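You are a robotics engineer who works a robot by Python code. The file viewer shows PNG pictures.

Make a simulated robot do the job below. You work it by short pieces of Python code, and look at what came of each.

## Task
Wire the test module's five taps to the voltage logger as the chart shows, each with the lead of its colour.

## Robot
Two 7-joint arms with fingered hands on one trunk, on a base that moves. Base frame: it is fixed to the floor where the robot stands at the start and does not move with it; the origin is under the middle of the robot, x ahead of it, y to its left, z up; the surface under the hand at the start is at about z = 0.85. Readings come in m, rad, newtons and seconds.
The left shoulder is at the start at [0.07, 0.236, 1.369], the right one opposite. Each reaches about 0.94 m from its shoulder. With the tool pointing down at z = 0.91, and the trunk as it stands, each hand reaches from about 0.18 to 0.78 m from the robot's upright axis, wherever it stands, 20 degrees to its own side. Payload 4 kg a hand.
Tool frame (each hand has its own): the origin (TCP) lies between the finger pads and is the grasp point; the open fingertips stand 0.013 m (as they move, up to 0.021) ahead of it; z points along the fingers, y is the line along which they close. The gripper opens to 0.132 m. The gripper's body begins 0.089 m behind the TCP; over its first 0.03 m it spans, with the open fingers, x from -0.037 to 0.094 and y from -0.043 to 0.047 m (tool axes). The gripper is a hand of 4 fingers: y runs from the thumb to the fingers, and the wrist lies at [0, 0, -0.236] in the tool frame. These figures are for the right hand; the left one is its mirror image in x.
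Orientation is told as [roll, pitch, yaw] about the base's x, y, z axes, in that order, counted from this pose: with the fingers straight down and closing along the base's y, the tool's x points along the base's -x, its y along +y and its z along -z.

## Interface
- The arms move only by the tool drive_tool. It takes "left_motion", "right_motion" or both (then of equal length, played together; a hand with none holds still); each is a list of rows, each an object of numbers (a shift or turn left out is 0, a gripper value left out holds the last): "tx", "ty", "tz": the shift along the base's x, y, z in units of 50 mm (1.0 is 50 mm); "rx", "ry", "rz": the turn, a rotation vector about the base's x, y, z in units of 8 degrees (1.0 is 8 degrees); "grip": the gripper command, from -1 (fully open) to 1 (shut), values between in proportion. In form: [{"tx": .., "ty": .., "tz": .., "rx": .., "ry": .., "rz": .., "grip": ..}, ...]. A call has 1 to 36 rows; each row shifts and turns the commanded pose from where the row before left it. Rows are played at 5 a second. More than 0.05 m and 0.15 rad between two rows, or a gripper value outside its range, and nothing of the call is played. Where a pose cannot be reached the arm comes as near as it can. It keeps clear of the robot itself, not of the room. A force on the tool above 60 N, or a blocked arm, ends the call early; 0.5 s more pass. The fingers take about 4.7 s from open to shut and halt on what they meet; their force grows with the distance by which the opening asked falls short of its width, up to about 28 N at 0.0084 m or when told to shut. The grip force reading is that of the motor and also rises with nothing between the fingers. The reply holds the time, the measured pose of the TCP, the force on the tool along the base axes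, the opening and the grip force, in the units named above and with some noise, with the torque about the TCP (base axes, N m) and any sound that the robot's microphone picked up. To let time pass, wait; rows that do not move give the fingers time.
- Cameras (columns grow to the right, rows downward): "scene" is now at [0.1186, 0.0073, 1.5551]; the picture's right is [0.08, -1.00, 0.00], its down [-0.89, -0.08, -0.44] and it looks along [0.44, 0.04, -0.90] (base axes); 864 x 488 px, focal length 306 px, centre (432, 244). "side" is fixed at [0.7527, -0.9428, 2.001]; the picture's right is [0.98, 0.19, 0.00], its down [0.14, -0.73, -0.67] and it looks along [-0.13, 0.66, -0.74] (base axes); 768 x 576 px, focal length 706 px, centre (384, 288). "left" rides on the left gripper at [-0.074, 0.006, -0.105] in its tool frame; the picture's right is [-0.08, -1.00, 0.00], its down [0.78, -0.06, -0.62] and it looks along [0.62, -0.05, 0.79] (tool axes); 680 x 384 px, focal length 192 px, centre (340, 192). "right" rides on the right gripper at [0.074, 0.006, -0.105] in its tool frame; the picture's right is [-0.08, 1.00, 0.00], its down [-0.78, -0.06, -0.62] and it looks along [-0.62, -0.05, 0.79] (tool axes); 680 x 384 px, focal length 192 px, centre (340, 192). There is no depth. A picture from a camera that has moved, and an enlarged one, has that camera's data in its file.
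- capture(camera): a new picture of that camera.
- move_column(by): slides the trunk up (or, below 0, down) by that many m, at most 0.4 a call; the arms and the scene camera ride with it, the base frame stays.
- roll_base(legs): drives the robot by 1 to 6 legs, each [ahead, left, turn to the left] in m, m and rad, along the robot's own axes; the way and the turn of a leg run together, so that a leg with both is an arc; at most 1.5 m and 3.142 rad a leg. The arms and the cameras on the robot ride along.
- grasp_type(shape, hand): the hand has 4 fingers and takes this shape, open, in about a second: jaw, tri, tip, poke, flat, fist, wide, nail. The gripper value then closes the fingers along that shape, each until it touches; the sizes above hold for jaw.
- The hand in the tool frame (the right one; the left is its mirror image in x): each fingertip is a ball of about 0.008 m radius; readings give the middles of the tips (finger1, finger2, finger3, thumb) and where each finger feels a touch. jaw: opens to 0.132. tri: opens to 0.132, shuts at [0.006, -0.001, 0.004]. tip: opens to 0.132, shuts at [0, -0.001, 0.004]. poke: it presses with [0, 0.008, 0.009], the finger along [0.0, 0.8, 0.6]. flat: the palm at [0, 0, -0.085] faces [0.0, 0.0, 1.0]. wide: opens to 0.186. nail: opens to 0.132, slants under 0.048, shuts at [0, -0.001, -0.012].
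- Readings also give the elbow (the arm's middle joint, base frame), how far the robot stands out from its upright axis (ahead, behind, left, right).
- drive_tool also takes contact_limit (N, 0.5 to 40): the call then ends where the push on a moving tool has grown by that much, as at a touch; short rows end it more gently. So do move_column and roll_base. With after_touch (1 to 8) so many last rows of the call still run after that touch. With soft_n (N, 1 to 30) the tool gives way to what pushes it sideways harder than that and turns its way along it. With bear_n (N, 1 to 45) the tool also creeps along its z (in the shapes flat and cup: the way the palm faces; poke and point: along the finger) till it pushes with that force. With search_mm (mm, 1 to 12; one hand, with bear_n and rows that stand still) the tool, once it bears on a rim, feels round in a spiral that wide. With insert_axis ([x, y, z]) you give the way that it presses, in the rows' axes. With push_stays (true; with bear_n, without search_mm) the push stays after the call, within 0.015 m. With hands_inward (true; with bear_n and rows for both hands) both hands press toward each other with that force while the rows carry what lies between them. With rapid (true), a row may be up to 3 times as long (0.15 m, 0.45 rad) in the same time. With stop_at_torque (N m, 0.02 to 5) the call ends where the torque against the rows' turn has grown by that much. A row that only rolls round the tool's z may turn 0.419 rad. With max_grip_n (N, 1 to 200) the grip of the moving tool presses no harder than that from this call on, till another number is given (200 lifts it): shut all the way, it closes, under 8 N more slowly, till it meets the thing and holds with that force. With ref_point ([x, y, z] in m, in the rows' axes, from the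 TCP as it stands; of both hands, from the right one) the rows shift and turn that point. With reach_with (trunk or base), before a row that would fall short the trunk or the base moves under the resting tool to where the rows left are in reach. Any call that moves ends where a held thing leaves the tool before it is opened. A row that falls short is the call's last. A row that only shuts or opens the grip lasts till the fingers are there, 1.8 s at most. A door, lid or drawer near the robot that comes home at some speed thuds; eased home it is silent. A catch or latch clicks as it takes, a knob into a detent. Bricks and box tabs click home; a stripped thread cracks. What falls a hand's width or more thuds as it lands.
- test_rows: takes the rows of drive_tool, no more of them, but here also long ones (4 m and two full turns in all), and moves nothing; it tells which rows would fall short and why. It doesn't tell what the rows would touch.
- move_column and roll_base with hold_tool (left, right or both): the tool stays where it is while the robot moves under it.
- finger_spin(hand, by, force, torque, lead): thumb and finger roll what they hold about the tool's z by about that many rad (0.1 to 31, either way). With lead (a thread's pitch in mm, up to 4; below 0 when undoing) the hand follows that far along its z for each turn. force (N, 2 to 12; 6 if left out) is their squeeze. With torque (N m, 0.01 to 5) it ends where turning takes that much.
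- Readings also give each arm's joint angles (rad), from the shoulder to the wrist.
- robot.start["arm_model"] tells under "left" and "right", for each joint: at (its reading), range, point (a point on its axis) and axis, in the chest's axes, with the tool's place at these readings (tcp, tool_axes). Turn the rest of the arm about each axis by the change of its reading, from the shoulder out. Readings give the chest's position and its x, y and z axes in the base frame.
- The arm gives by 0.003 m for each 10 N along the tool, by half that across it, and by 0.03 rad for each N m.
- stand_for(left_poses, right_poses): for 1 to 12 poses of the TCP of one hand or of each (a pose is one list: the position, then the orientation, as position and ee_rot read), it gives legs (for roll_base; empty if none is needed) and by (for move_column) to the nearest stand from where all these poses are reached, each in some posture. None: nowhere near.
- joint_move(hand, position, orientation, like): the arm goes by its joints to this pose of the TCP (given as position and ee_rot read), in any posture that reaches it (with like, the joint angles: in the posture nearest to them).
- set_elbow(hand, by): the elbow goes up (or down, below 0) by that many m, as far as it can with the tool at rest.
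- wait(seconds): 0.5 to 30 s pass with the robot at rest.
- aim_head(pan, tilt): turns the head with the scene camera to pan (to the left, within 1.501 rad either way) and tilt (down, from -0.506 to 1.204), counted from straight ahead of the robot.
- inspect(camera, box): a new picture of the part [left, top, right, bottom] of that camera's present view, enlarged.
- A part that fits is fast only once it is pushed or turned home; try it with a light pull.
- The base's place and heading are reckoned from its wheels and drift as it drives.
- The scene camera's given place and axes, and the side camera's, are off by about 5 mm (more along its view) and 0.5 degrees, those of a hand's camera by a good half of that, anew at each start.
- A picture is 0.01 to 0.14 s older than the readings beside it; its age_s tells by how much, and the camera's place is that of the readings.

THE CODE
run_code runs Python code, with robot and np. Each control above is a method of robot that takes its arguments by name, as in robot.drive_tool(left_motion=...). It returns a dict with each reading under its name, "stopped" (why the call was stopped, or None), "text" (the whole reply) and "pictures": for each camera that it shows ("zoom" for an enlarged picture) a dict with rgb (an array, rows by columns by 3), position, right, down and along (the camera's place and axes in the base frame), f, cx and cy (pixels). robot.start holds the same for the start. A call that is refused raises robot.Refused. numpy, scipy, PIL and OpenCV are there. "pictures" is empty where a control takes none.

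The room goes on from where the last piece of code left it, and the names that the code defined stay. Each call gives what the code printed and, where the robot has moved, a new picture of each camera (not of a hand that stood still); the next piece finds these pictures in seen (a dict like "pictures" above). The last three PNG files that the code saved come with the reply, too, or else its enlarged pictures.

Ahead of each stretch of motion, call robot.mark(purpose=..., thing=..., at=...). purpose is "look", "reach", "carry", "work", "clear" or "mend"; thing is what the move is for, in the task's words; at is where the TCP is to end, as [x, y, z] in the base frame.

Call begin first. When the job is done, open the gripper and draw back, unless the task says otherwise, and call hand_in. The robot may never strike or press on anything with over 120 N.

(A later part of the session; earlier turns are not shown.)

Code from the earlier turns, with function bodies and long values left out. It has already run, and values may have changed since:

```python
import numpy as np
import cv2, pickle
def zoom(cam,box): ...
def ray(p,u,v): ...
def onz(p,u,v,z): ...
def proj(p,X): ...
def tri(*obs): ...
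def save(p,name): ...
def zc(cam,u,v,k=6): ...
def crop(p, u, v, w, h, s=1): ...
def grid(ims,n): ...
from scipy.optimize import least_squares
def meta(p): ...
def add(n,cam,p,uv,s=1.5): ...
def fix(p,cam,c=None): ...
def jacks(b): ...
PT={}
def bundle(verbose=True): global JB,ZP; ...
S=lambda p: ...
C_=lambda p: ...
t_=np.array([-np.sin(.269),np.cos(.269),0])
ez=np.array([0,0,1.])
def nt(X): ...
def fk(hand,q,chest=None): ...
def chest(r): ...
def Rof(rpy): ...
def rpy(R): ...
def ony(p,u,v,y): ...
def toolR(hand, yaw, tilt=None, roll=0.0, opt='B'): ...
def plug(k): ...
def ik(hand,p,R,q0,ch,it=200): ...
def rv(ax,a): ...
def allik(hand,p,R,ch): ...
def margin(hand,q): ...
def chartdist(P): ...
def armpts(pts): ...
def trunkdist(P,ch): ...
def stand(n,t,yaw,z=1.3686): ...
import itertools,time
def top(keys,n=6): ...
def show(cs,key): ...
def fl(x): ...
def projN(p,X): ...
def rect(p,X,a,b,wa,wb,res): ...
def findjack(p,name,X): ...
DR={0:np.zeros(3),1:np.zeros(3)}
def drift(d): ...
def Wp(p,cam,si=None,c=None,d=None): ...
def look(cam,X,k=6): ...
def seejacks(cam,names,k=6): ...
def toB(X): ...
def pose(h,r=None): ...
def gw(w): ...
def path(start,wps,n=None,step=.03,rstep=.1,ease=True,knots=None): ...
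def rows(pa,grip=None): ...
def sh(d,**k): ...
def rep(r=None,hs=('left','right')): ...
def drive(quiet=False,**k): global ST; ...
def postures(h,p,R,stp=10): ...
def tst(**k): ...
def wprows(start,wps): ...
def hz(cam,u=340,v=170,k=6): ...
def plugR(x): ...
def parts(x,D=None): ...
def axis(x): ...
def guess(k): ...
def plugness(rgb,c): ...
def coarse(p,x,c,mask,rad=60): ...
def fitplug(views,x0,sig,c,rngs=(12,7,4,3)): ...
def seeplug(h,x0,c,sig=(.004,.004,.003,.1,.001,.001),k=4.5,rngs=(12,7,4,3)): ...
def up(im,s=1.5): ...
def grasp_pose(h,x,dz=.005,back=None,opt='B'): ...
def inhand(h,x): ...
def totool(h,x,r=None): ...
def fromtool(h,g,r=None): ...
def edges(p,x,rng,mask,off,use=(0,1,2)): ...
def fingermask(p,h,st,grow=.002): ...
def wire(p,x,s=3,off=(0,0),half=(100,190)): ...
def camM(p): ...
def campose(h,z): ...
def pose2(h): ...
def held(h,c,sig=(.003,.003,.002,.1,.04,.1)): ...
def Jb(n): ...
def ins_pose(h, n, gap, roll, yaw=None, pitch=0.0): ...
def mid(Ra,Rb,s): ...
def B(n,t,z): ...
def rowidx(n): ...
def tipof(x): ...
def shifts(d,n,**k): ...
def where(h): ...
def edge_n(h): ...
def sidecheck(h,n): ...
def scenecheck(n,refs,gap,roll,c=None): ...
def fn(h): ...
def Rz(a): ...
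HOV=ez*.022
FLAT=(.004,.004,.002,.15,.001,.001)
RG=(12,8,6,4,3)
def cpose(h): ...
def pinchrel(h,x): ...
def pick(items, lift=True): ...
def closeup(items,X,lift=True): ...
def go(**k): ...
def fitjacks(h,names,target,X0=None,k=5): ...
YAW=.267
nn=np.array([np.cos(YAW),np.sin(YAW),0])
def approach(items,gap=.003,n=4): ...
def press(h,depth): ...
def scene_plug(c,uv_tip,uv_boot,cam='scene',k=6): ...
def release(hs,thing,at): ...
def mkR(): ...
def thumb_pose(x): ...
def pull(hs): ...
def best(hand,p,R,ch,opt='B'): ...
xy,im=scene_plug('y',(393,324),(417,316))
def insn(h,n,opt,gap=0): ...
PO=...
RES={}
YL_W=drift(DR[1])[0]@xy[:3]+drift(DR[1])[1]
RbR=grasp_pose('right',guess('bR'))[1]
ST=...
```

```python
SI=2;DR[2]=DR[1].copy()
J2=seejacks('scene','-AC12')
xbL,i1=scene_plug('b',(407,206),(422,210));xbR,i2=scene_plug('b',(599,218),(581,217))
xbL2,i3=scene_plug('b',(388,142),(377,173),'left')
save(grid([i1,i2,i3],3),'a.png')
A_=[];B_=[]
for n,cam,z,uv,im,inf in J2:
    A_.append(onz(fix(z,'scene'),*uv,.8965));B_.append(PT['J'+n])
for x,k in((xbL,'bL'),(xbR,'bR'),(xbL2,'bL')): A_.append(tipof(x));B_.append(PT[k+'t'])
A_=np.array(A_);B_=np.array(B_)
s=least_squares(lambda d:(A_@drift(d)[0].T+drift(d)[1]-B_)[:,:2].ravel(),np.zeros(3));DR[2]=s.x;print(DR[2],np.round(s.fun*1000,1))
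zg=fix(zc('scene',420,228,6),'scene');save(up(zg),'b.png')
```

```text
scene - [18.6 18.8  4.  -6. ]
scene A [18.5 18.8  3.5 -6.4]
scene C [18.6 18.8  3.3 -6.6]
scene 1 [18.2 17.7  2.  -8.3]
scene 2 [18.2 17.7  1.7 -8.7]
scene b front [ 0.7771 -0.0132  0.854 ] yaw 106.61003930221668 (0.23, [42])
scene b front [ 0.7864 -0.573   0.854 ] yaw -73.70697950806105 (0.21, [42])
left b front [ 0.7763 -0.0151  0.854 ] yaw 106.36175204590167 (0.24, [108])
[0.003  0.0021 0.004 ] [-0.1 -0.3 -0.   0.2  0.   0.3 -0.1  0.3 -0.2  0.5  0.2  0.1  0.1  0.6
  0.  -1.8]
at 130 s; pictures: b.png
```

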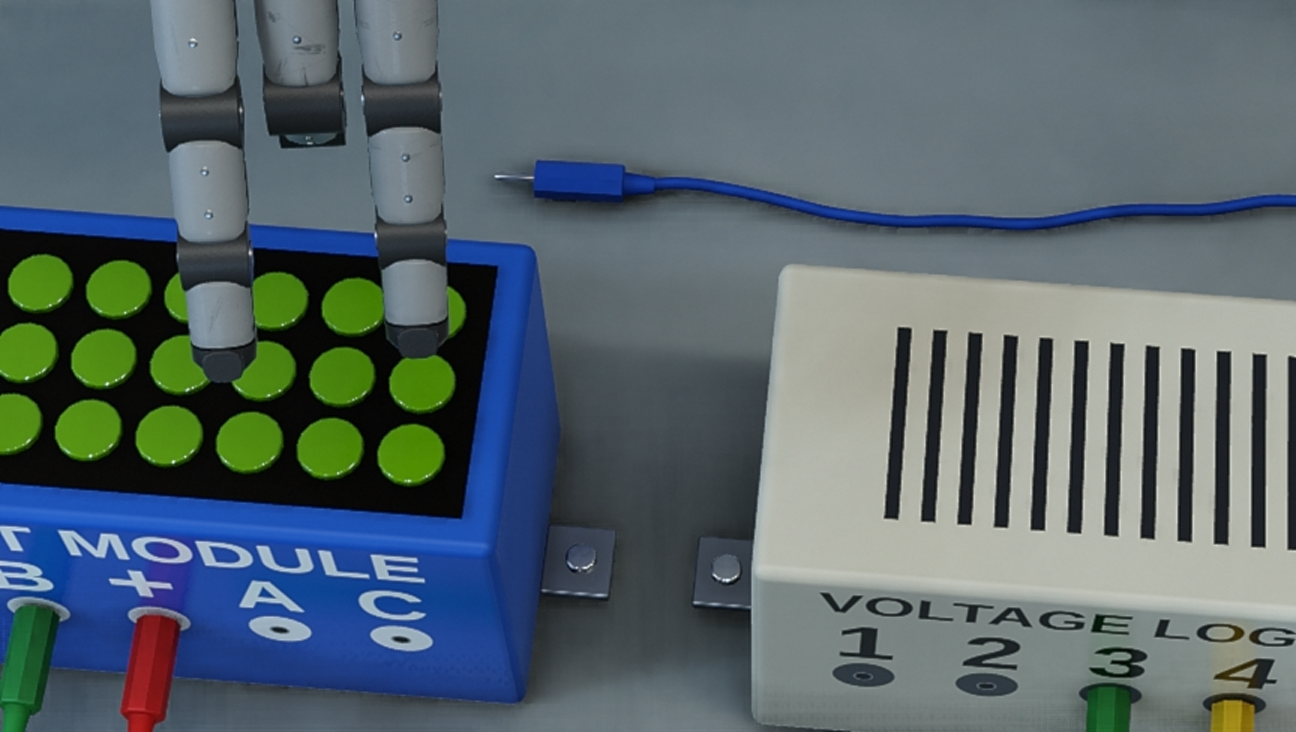

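```python
cM=onz(zg,537/1.5,252/1.5,.962);cLg=onz(zg,780/1.5,272/1.5,.962);print(nt(cM),nt(cLg))
BACK=.025
xt=xbL2.copy();xt[:3]-=t_*.017
tl=grasp_pose('left',xt);tr=grasp_pose('right',xbR)
for f in([-.023,.102,-.012],[.023,.102,-.012]): print('spare tip',nt(tl[0]+tl[1]@f))
robot.mark(purpose='reach',thing='blue lead, both plugs',at=fl(tr[0]))
if go(left_motion=rows(path(pose2('left'),[(tl[0]+ez*.13,tl[1])],n=11)),right_motion=rows(path(pose2('right'),[(tr[0]+HOV,tr[1])],n=11))):
    xR,_,z=seeplug('right',xbR,'b',FLAT,4,RG);xL,_,z2=seeplug('left',xbL2,'b',(.004,.004,.0005,.15,.001,.001),6,RG);save(grid([wire(z2,xL,2),wire(z,xR,2)],2),'a.png')
```

```text
[ 0.6851 -0.0321  0.962 ] [ 0.6842 -0.1023  0.962 ]
spare tip [ 0.6708 -0.0469  0.8644]
spare tip [ 0.6763 -0.0924  0.8612]
t 133.3 stopped: None ["left joints allow a turn about the tool's z of: [2.793, -3.665]", "right joints allow a turn about the tool's z of: [4.189, -2.094]"]
  left ntz [ 0.7733 -0.0565  0.9786] rpy [ 0.036 -0.067  1.958] F(ntz) [0.2 0.1 0.1] T [0.04, 0.03, -0.02] w 0.0231 gf 0.2
      q [ 1.51  0.03 -2.12  0.97 -1.14  0.25 -0.46] marg 0.32 elbow [0.58 0.09 1.42] chart 0.385 tips [0.0005, 0.0189, -0.0112] [0.0001, -0.0218, -0.0128]
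  right ntz [ 0.7829 -0.5452  0.8691] rpy [0.033 0.071 1.755] F(ntz) [-0.3  0.5 -0.1] T [0.02, -0.02, -0.04] w 0.0233 gf 0.2
      q [ 1.23  0.39 -2.18  0.5  -0.94  0.38 -1.14] marg 0.38 elbow [ 0.54 -0.48  1.33] chart 0.193 tips [0.0003, 0.0204, -0.0117] [0.0005, -0.0215, -0.0129]
right front ntz [ 0.7856 -0.5729  0.8549] ypr deg [-73.5  -0.    0. ] d mm [-0.8  0.1  0.9] (0.25, [158])
left front ntz [ 0.7761 -0.0157  0.8537] ypr deg [106.3  -0.   -0. ] d mm [-0.2 -0.6 -0.3] (0.25, [148])
at 133 s; pictures: scene, right, left, side, a.png
```

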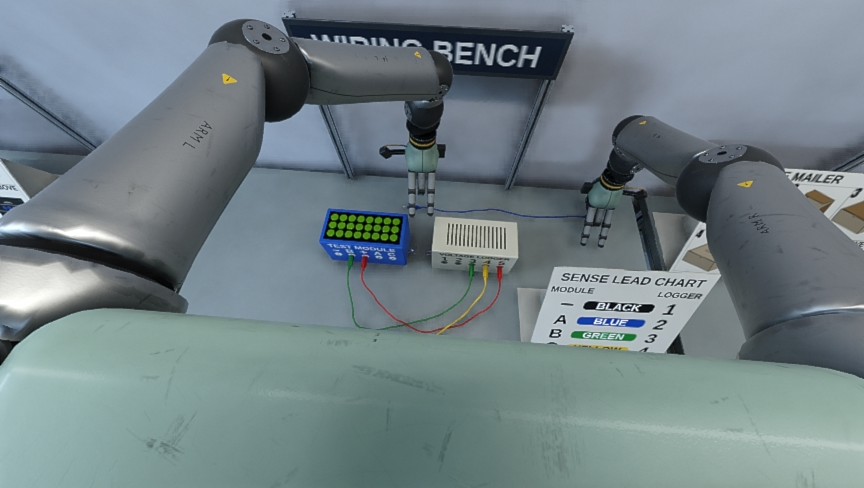

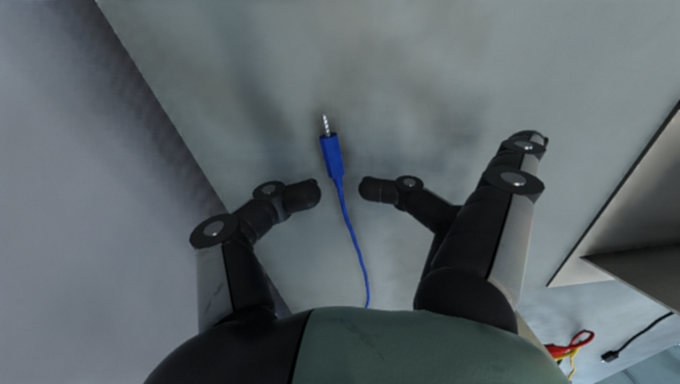

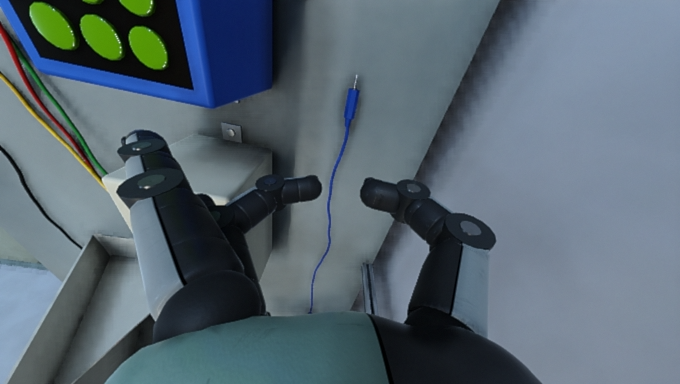

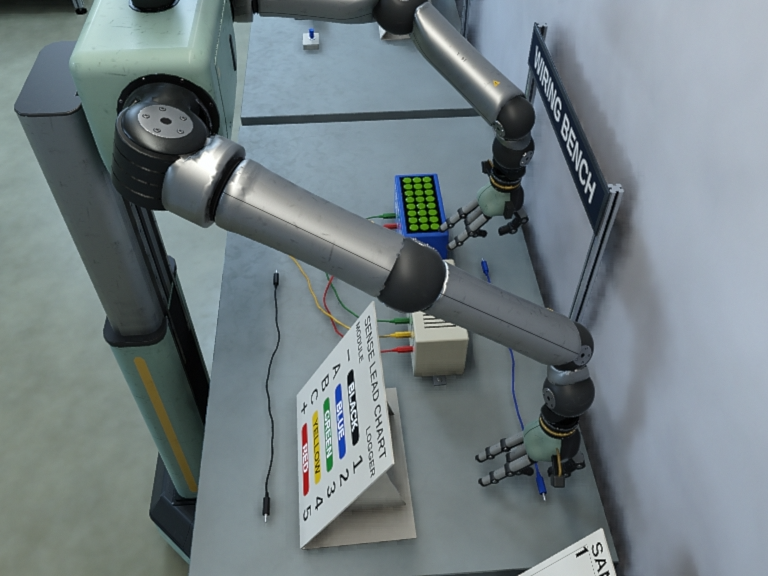

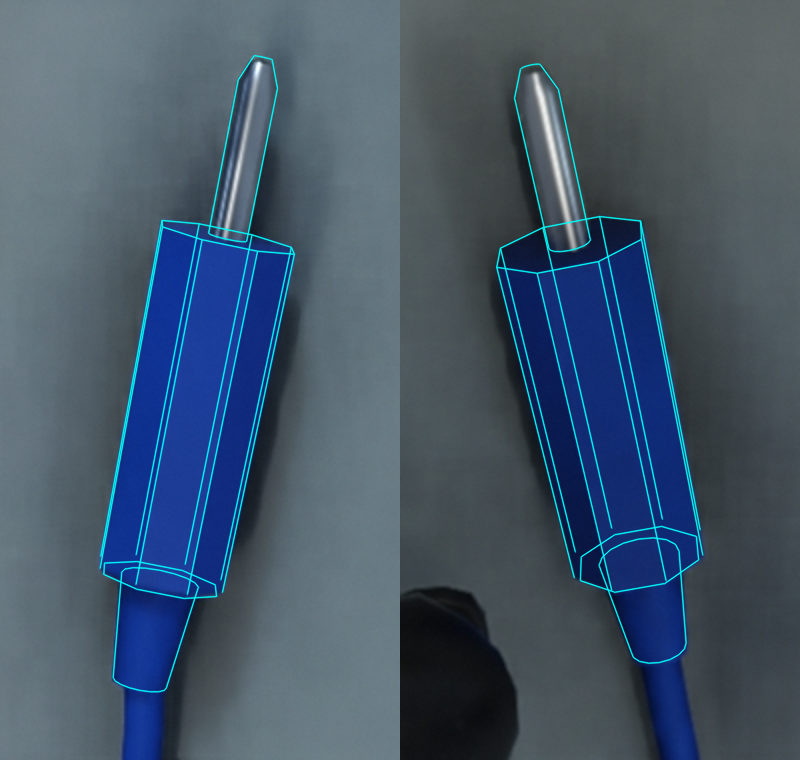

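```python
NEXT=dict(purpose='carry',thing='blue lead, drawn right so that its other plug can be pinched',at=fl(tr[0]+HOV-t_*.02))
X=pick({'right':(xR,'b','B')})
def spare(x):
    t=grasp_pose('left',x);print('spare tips',[nt(t[0]+t[1]@f) for f in([-.023,.102,-.012],[.023,.102,-.012])])
if ST['right_finger_force']>6 and pose('right')[0][2]>.86:
    drive(right_motion=shifts(-t_*.017,4));b=held('right','b')
    x0=xL.copy();x0[:3]-=t_*.008
    xL,_,z2=seeplug('left',x0,'b',(.004,.004,.0005,.15,.001,.001),5,(20,12,8,6,4,3));save(grid([wire(z2,xL,2),b[1]],2),'a.png');spare(xL)
```

```text
t 134.4 stopped: None ["right joints allow a turn about the tool's z of: [4.014, -2.094]"]
  right ntz [ 0.7821 -0.5499  0.8487] rpy [0.039 0.071 1.753] F(ntz) [0.1 0.3 0.4] T [0.01, -0.02, 0.01] w 0.0233 gf 0.1
      q [ 1.15  0.29 -2.36  0.29 -0.85  0.58 -1.08] marg 0.21 elbow [ 0.54 -0.45  1.29] chart 0.163 tips [0.0003, 0.0204, -0.0117] [0.0005, -0.0215, -0.0129]
t 135.6 stopped: None ['left_mean force: [-0.02, -0.01, -0.02]', 'right_mean force: [0.2, 0.04, 2.86]', 'right_touch: [-, [-0.005, 0.0153, -0.0033], -, [-0.0013, -0.0214, -0.0037]]', "right joints allow a turn about the tool's z of: [4.014, -2.094]"]
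  right ntz [ 0.7835 -0.5498  0.8467] rpy [0.032 0.07  1.753] F(ntz) [-0.1 -0.1  3.8] T [0.0, -0.09, -0.01] w 0.0236 gf 0.1
      q [ 1.14  0.28 -2.38  0.28 -0.83  0.6  -1.06] marg 0.18 elbow [ 0.54 -0.44  1.29] chart 0.16 tips [0.0003, 0.0204, -0.0117] [0.0001, -0.0209, -0.0122]
right front ntz [ 0.7852 -0.5725  0.8533] ypr deg [-73.5  -0.    0. ] d mm [-0.4  0.4 -1.6] (0.46, [168])
right pinch in plug mm [-24.5   0.8   5.7]
t 137.1 stopped: None ['right_touch: [[0.0235, 0.0937, 0.0018], [0.0002, 0.0044, -0.0118], [-0.0228, 0.0973, -0.0019], [-0.0002, -0.0087, -0.0128]]', "right joints allow a turn about the tool's z of: [4.014, -2.094]"]
  right ntz [ 0.7805 -0.5477  0.8455] rpy [0.041 0.068 1.754] F(ntz) [-1.2 -0.6  3.4] T [-0.03, 0.26, -0.02] w 0.0088 gf 8.3
      q [ 1.14  0.28 -2.39  0.28 -0.83  0.61 -1.06] marg 0.18 elbow [ 0.54 -0.44  1.29] chart 0.16 tips [0.0008, 0.0102, -0.0119] [0.0003, -0.0145, -0.0135]
right front ntz [ 0.7832 -0.5737  0.8543] ypr deg [-75.5  -0.8  -0.8] d mm [-2.  -1.2  1.1] (0.24, [135])
right pinch in plug mm [-25.    0.2   3.7]
right front ntz [ 0.7832 -0.5737  0.8543] ypr deg [-75.5  -1.2  -1. ] d mm [-0.  0. -0.] (0.24, [136])
   in tool: front [ 0.0245 -0.0038 -0.0061] axis [ 0.9935 -0.0742  0.0862] pinch in plug mm [-25.    0.2   3.6]
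t 138.9 stopped: None ['right_touch: [-, [0.0005, 0.0055, -0.0111], -, [-0.0004, -0.0082, -0.0115]]', "right joints allow a turn about the tool's z of: [4.363, -2.094]"]
  right ntz [ 0.7821 -0.5496  0.8679] rpy [0.036 0.07  1.755] F(ntz) [-0.1 -0.2 -1.2] T [-0.01, -0.01, 0.0] w 0.0069 gf 7.9
      q [ 1.21  0.38 -2.13  0.42 -0.98  0.37 -1.22] marg 0.38 elbow [ 0.54 -0.47  1.32] chart 0.187 tips [-0.0002, 0.0107, -0.0114] [-0.0001, -0.016, -0.0123]
right front ntz [ 0.7827 -0.5733  0.8747] ypr deg [-75.9  -0.5  -1.3] d mm [-0.6  0.5 -2. ] (0.26, [137])
   in tool: front [ 0.0239 -0.0032 -0.004 ] axis [ 0.9949 -0.066   0.0769] pinch in plug mm [-24.5   0.5   5.9]
t 140.1 stopped: None ['right_touch: [-, [-0.0002, 0.0047, -0.0114], -, [0.0005, -0.0082, -0.0113]]', "right joints allow a turn about the tool's z of: [4.189, -2.094]"]
  right ntz [ 0.7824 -0.5658  0.8681] rpy [0.036 0.07  1.755] F(ntz) [-1.  -0.  -0.5] T [0.01, -0.02, 0.02] w 0.0069 gf 7.9
      q [ 1.19  0.35 -2.2   0.34 -0.95  0.47 -1.22] marg 0.3 elbow [ 0.54 -0.47  1.31] chart 0.18 tips [-0.0002, 0.0107, -0.0114] [-0.0001, -0.016, -0.0123]
right front ntz [ 0.7822 -0.5903  0.8738] ypr deg [-75.9  -0.5  -1.4] d mm [ 0.   0.1 -0.3] (0.26, [138])
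   in tool: front [ 0.0238 -0.0033 -0.0038] axis [ 0.995  -0.0658  0.075 ] pinch in plug mm [-24.4   0.4   6.2]
left front ntz [ 0.7766 -0.0315  0.8536] ypr deg [106.8  -0.   -0. ] d mm [ 0.4 -7.8 -0.2] (0.25, [112])
spare tips [array([ 0.6712, -0.0471,  0.8644]), array([ 0.677 , -0.0926,  0.8612])]
at 140 s; pictures: scene, right, side, a.png
```

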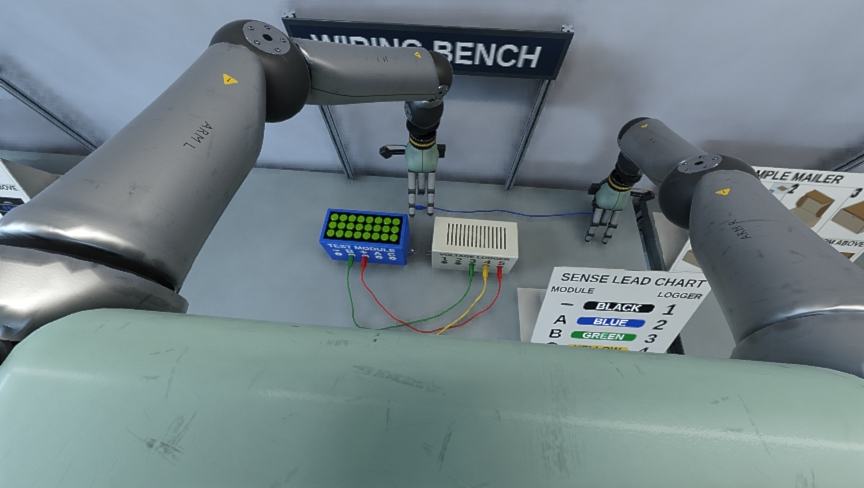

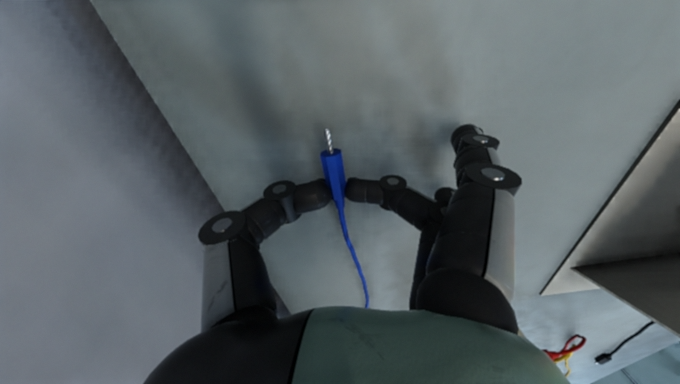

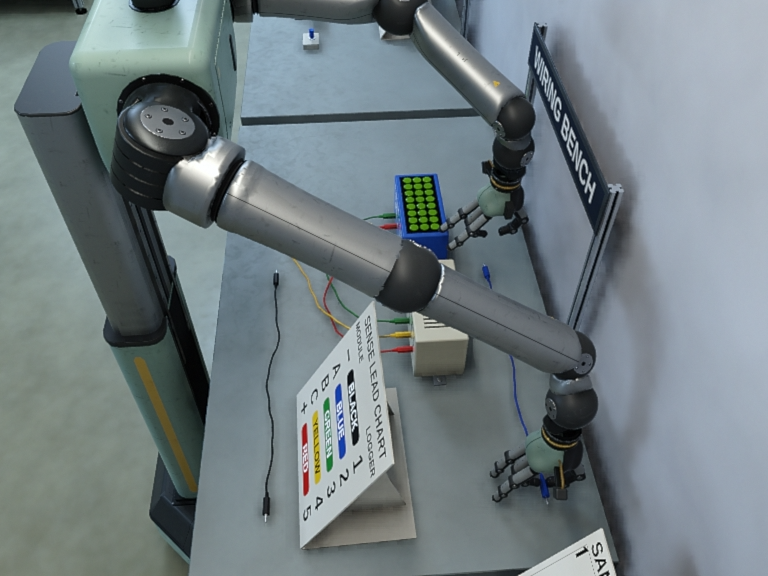

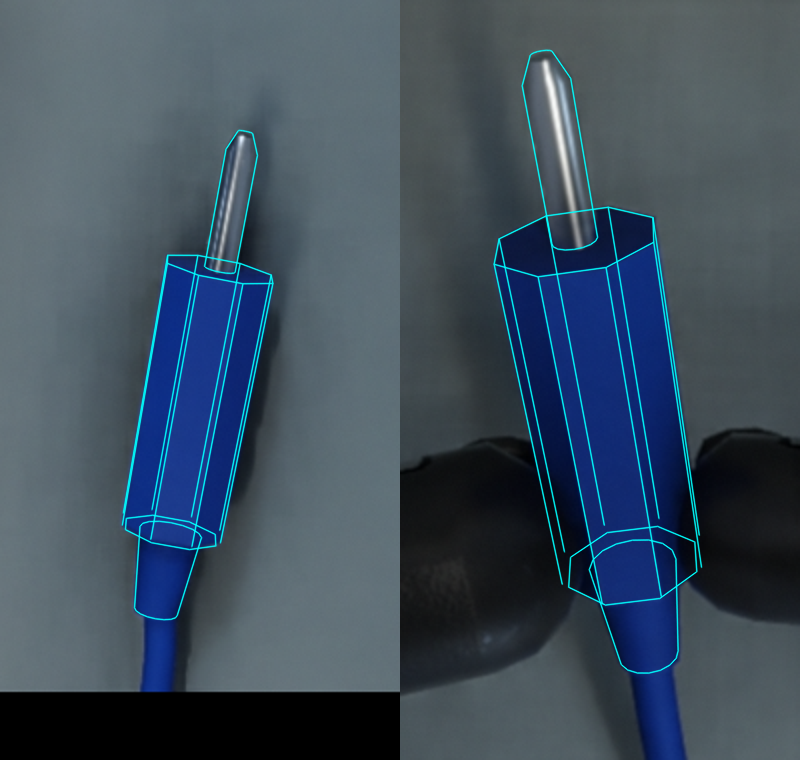

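```python
zg=fix(hz('left',225,135,3),'left');im=up(zg,2).copy()
for t,col in((-.033,(255,255,0)),(-.104,(255,0,0))):
    P=np.array([B(.62,t,.8478),B(.687,t,.8478),B(.687,t,.9635),B(.62,t,.9635)]);cv2.polylines(im,[np.round(projN(zg,P)*2).astype(np.int32)],False,col,1,cv2.LINE_AA)
o,R=cpose('left')
for i in(0,2):
    X_=o+R@np.array(ST['left_fingertips'][i]);uv=projN(zg,X_)*2;print(nt(X_));cv2.circle(im,(int(uv[0]),int(uv[1])),4,(0,255,0),-1)
save(im,'a.png')
```

```text
[ 0.671  -0.0478  0.9946]
[ 0.6822 -0.0917  0.986 ]
at 140 s; pictures: a.png
```

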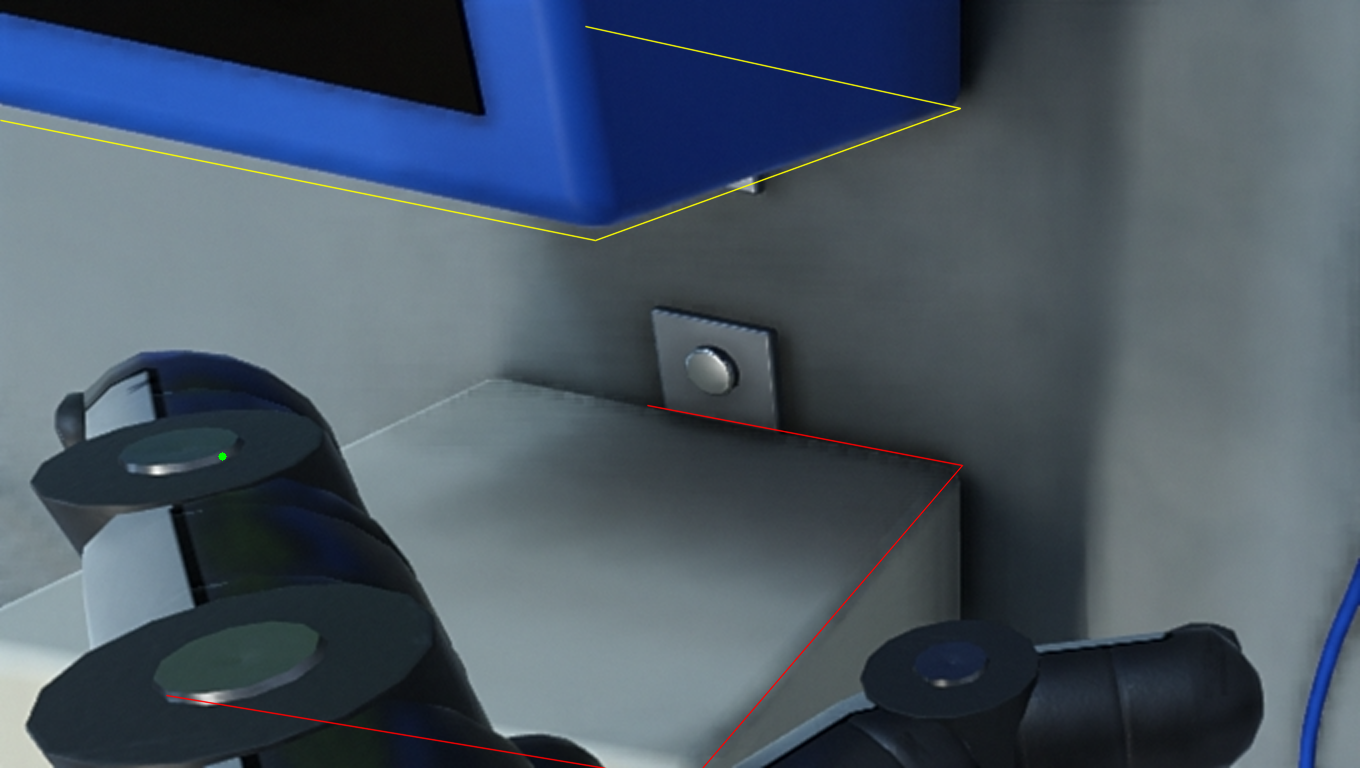

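```python
PSI=np.radians(5);tl=grasp_pose('left',xL)
robot.mark(purpose='reach',thing='blue lead, module end',at=fl(tl[0]))
if go(left_motion=rows(path(cpose('left'),[(tl[0]+ez*.12,tl[1]),(tl[0]+ez*.09,tl[1])],n=4,ease=False)),contact_limit=4):
    if go(left_motion=shifts(-ez*.068,6)):
        xL,_,z2=seeplug('left',xL,'b',FLAT,4,RG)
        NEXT=dict(purpose='carry',thing='blue lead, over the boxes to module tap A and logger jack 2',at=fl(Jb('A')-nn*.08))
        X=pick({'left':(xL,'b','B')})
```

```text
t 142.5 stopped: None ['right_touch: [-, [0.0, 0.0056, -0.0108], -, [-0.0001, -0.0078, -0.0116]]', "left joints allow a turn about the tool's z of: [2.793, -4.014]"]
  left ntz [ 0.7746 -0.054   0.9375] rpy [ 0.035 -0.068  1.95 ] F(ntz) [-0.5 -0.2 -0.6] T [-0.02, 0.01, 0.01] w 0.0231 gf 0.1
      q [ 1.43 -0.01 -2.17  0.84 -1.09  0.26 -0.5 ] marg 0.37 elbow [0.58 0.07 1.39] chart 0.377 tips [0.0005, 0.0189, -0.0112] [0.0001, -0.0218, -0.0128]
t 144.9 stopped: None ['right_touch: [-, [-0.0001, 0.0053, -0.0117], -, [0.0, -0.0074, -0.0126]]', "left joints allow a turn about the tool's z of: [2.618, -3.665]"]
  left ntz [ 0.7739 -0.0526  0.8691] rpy [ 0.035 -0.068  1.95 ] F(ntz) [ 0.4 -0.   0.4] T [0.0, -0.01, 0.0] w 0.0231 gf 0.0
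      q [ 1.25 -0.15 -2.3   0.5  -1.    0.37 -0.59] marg 0.25 elbow [0.55 0.03 1.32] chart 0.348 tips [0.0005, 0.0189, -0.0112] [0.0001, -0.0218, -0.0128]
left front ntz [ 0.7768 -0.0319  0.8526] ypr deg [106.8  -0.   -0. ] d mm [ 0.2 -0.4 -1. ] (0.26, [154])
t 146.8 stopped: None ['right_touch: [-, [0.0003, 0.005, -0.0116], -, [-0.0003, -0.0076, -0.0122]]', "left joints allow a turn about the tool's z of: [2.618, -3.491]"]
  left ntz [ 0.7758 -0.0561  0.852 ] rpy [ 0.038 -0.067  1.95 ] F(ntz) [-0.4 -0.1  0.1] T [0.02, -0.01, 0.0] w 0.0231 gf 0.0
      q [ 1.17 -0.25 -2.5   0.31 -0.92  0.55 -0.54] marg 0.07 elbow [ 0.53 -0.    1.3 ] chart 0.325 tips [0.0005, 0.0189, -0.0112] [0.0001, -0.0218, -0.0128]
t 148.1 stopped: None ['left_mean force: [0.51, 0.19, 0.96]', 'left_touch: [-, -, -, [0.0014, -0.0209, -0.0042]]', 'right_mean force: [0.02, 0.14, -0.28]', 'right_touch: [-, [-0.0004, 0.0048, -0.0108], -, [0.0007, -0.0078, -0.0114]]', "left joints allow a turn about the tool's z of: [2.443, -3.491]"]
  left ntz [ 0.774  -0.0561  0.8482] rpy [ 0.038 -0.069  1.949] F(ntz) [-0.4  0.   2.2] T [0.02, -0.04, 0.0] w 0.023 gf 0.1
      q [ 1.16 -0.26 -2.53  0.3  -0.9   0.57 -0.51] marg 0.04 elbow [ 0.53 -0.    1.29] chart 0.322 tips [0.0005, 0.0189, -0.0112] [0.0003, -0.0212, -0.0127]
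left front ntz [ 0.7752 -0.0316  0.854 ] ypr deg [106.9  -0.   -0. ] d mm [-1.6  0.3  1.4] (0.25, [170])
left pinch in plug mm [-26.3   0.2   5. ]
t 149.6 stopped: None ['left_touch: [-, [0.0001, 0.0037, -0.0119], [0.0227, 0.0967, -0.001], [-0.0005, -0.0098, -0.0113]]', 'right_touch: [-, [0.0004, 0.0052, -0.0104], -, [-0.0001, -0.0087, -0.012]]', "left joints allow a turn about the tool's z of: [2.443, -3.491]"]
  left ntz [ 0.7734 -0.0564  0.8477] rpy [ 0.04  -0.068  1.95 ] F(ntz) [ 0.2 -0.5  2.7] T [-0.08, 0.13, -0.06] w 0.0083 gf 8.2
      q [ 1.15 -0.26 -2.54  0.3  -0.9   0.58 -0.51] marg 0.03 elbow [ 0.53 -0.    1.29] chart 0.321 tips [-0.0004, 0.0098, -0.0123] [0.0004, -0.0146, -0.0133]
left front ntz [ 0.7746 -0.0318  0.8552] ypr deg [108.1  -0.6   0.5] d mm [-0.6 -0.2  1.2] (0.24, [132])
left pinch in plug mm [-26.4  -0.7   3.3]
left front ntz [ 0.7746 -0.0318  0.8552] ypr deg [108.1  -0.9   0.6] d mm [-0.   0.   0.1] (0.25, [133])
   in tool: front [-0.0261 -0.0031 -0.0066] axis [-0.9945 -0.0655  0.0822] pinch in plug mm [-26.4  -0.7   3.1]
t 150.8 stopped: None ['left_touch: [-, [0.0005, 0.0042, -0.0113], -, [0.0001, -0.0076, -0.0121]]', 'right_touch: [-, [-0.0001, 0.0047, -0.0107], -, [0.0006, -0.0067, -0.0117]]', "left joints allow a turn about the tool's z of: [2.618, -3.665]"]
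  left ntz [ 0.7735 -0.0555  0.8688] rpy [ 0.037 -0.066  1.95 ] F(ntz) [-0.4 -0.2  0. ] T [0.02, -0.01, 0.02] w 0.0077 gf 7.9
      q [ 1.26 -0.16 -2.35  0.52 -0.97  0.4  -0.54] marg 0.22 elbow [0.55 0.02 1.33] chart 0.344 tips [0.0, 0.0101, -0.0108] [0.0004, -0.0146, -0.0133]
left front ntz [ 0.7741 -0.0297  0.8765] ypr deg [108.1  -0.6  -0. ] d mm [-0.3 -0.  -0.3] (0.24, [133])
   in tool: front [-0.0261 -0.0028 -0.0063] axis [-0.9951 -0.0624  0.0762] pinch in plug mm [-26.4  -1.    3.5]
at 151 s; pictures: scene, left, side, a.png
```

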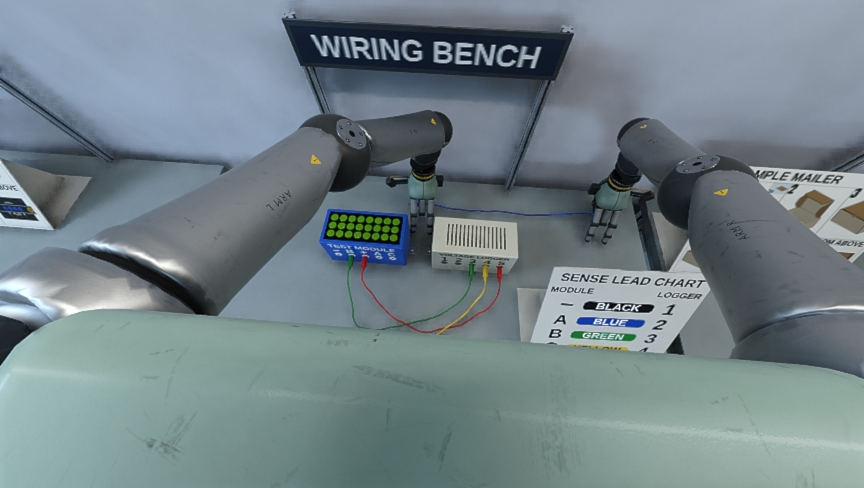

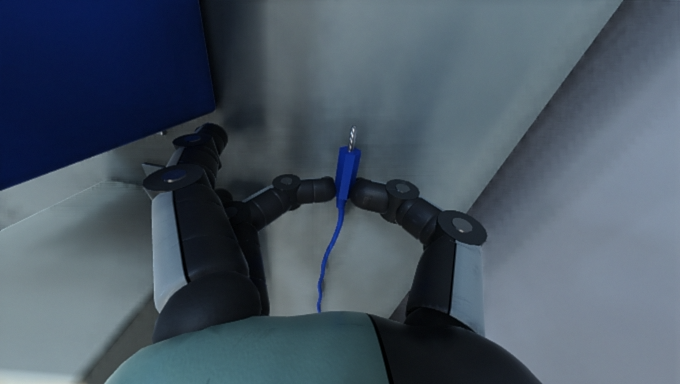

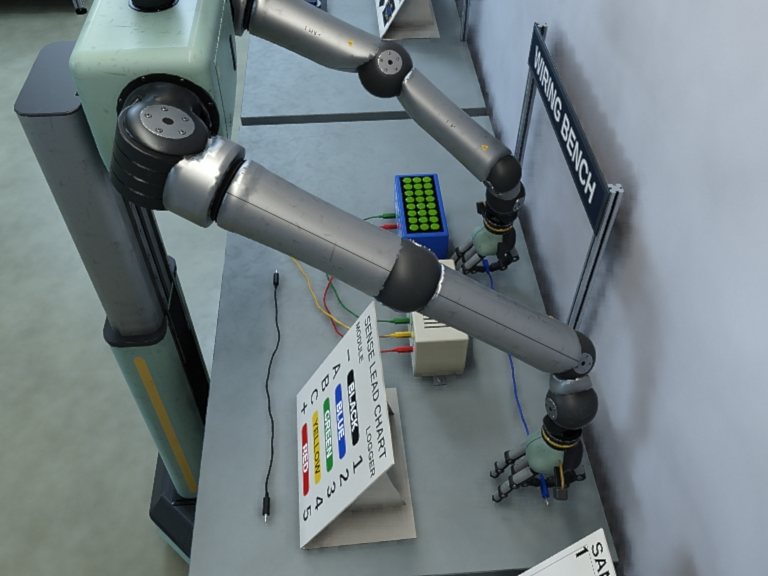

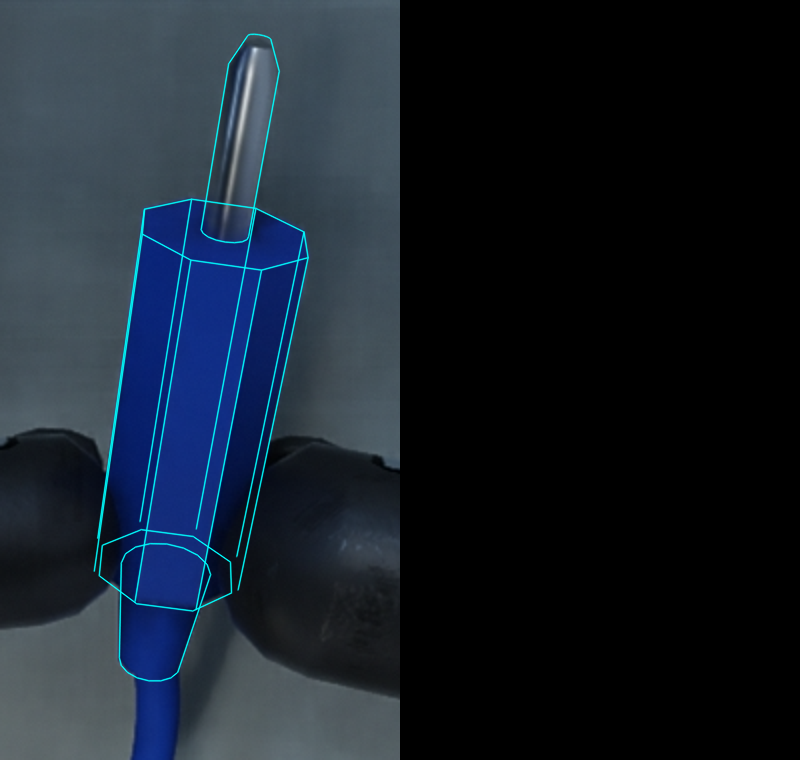

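```python
YAW=.264;nn=np.array([np.cos(YAW),np.sin(YAW),0]);FACE=.588
tl=ins_pose('left','A',.044,14,yaw=YAW+np.radians(.3));tr=ins_pose('right','2',.044,14.5,yaw=YAW-np.radians(.8))
sl,sr=pose2('left'),pose2('right')
K=[0,.22,.42,.7,1]
pl=path(sl,[(B(.776,-.055,.995),sl[1]),(B(.755,.03,1.07),sl[1]),(B(.685,.21,1.075),mid(sl[1],tl[1],.1)),(B(.52,.27,1.065),mid(sl[1],tl[1],.25))],n=26,knots=K)
pr=path(sr,[(B(.775,-.55,.995),sr[1]),(B(.755,-.455,1.07),sr[1]),(B(.685,-.275,1.075),mid(sr[1],tr[1],.1)),(B(.52,-.205,1.065),mid(sr[1],tr[1],.25))],n=26,knots=K)
print(np.round(np.linalg.norm(pl[0]-pr[0],axis=1),3))
def handpts(h,p,R):
    s=1 if h=='right' else -1
    L=[[.094*s,.006,-.105],[.074*s,.02,-.09],[-.058*s,.01,-.12],[.031,.1,0],[-.031,.1,0],[0,-.068,-.04],[.04,.047,-.1],[-.04,.047,-.1],[.04,-.043,-.1],[-.04,-.043,-.1],[.04*s,0,-.004]]
    return p+np.array(L)@R.T
def clear(h,pa): return np.round([chartdist(handpts(h,p,R)).min() for p,R in zip(pa[0],pa[1].as_matrix())],3)
print(clear('right',pr))
el=(pl[0][-1],pl[1][-1].as_matrix());er=(pr[0][-1],pr[1][-1].as_matrix())
pl2=path(el,[(B(.485,.22,.99),mid(sl[1],tl[1],.7)),(B(.495,.165,.935),tl[1])],n=16,knots=[0,.55,1])
pr2=path(er,[(B(.485,-.182,.985),mid(sr[1],tr[1],.7)),tr],n=16,knots=[0,.55,1]);print(clear('right',pr2))
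if go(left_motion=rows(pl),right_motion=rows(pr)):
    save(up(zoom('side',[280,100,520,380])),'a.png')
```

```text
[0.511 0.511 0.51  0.508 0.506 0.503 0.499 0.495 0.491 0.488 0.487 0.486
 0.484 0.484 0.485 0.486 0.487 0.486 0.483 0.481 0.479 0.478 0.477 0.476
 0.475 0.475 0.475]
[0.26  0.253 0.245 0.235 0.225 0.213 0.202 0.191 0.178 0.165 0.153 0.144
 0.137 0.129 0.12  0.11  0.097 0.084 0.071 0.061 0.054 0.053 0.056 0.063
 0.071 0.08  0.082]
[0.082 0.082 0.083 0.081 0.076 0.071 0.065 0.059 0.055 0.055 0.059 0.067
 0.074 0.074 0.077 0.082 0.087]
t 157.5 stopped: None ['left_touch: [-, [-0.0002, 0.0038, -0.0108], -, [-0.0001, -0.0078, -0.0122]]', 'right_touch: [-, [0.0002, 0.0045, -0.0106], -, [0.0002, -0.0065, -0.0126]]', "left joints allow a turn about the tool's z of: [1.92, -4.014]", "right joints allow a turn about the tool's z of: [2.967, -2.967]"]
  left ntz [0.5208 0.2686 1.0659] rpy [-0.025 -0.027  1.552] F(ntz) [-0.2 -0.4  0.2] T [-0.04, -0.03, 0.03] w 0.0076 gf 7.7
      q [ 1.89  1.44 -2.2   2.24 -1.28 -0.2  -1.09] marg 0.18 elbow [0.31 0.45 1.46] chart 0.624 tips [0.0, 0.0101, -0.0108] [0.0004, -0.0146, -0.0133]
  right ntz [ 0.5212 -0.2048  1.0643] rpy [0.084 0.106 2.153] F(ntz) [-0.2 -0.  -0.4] T [-0.04, -0.02, -0.01] w 0.0067 gf 7.8
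      q [ 1.74  0.22 -2.03  2.12 -1.23  0.   -0.04] marg 0.23 elbow [ 0.58 -0.42  1.5 ] chart 0.244 tips [-0.0002, 0.0107, -0.0114] [0.0, -0.0144, -0.013]
at 157 s; pictures: scene, right, left, side, a.png
```

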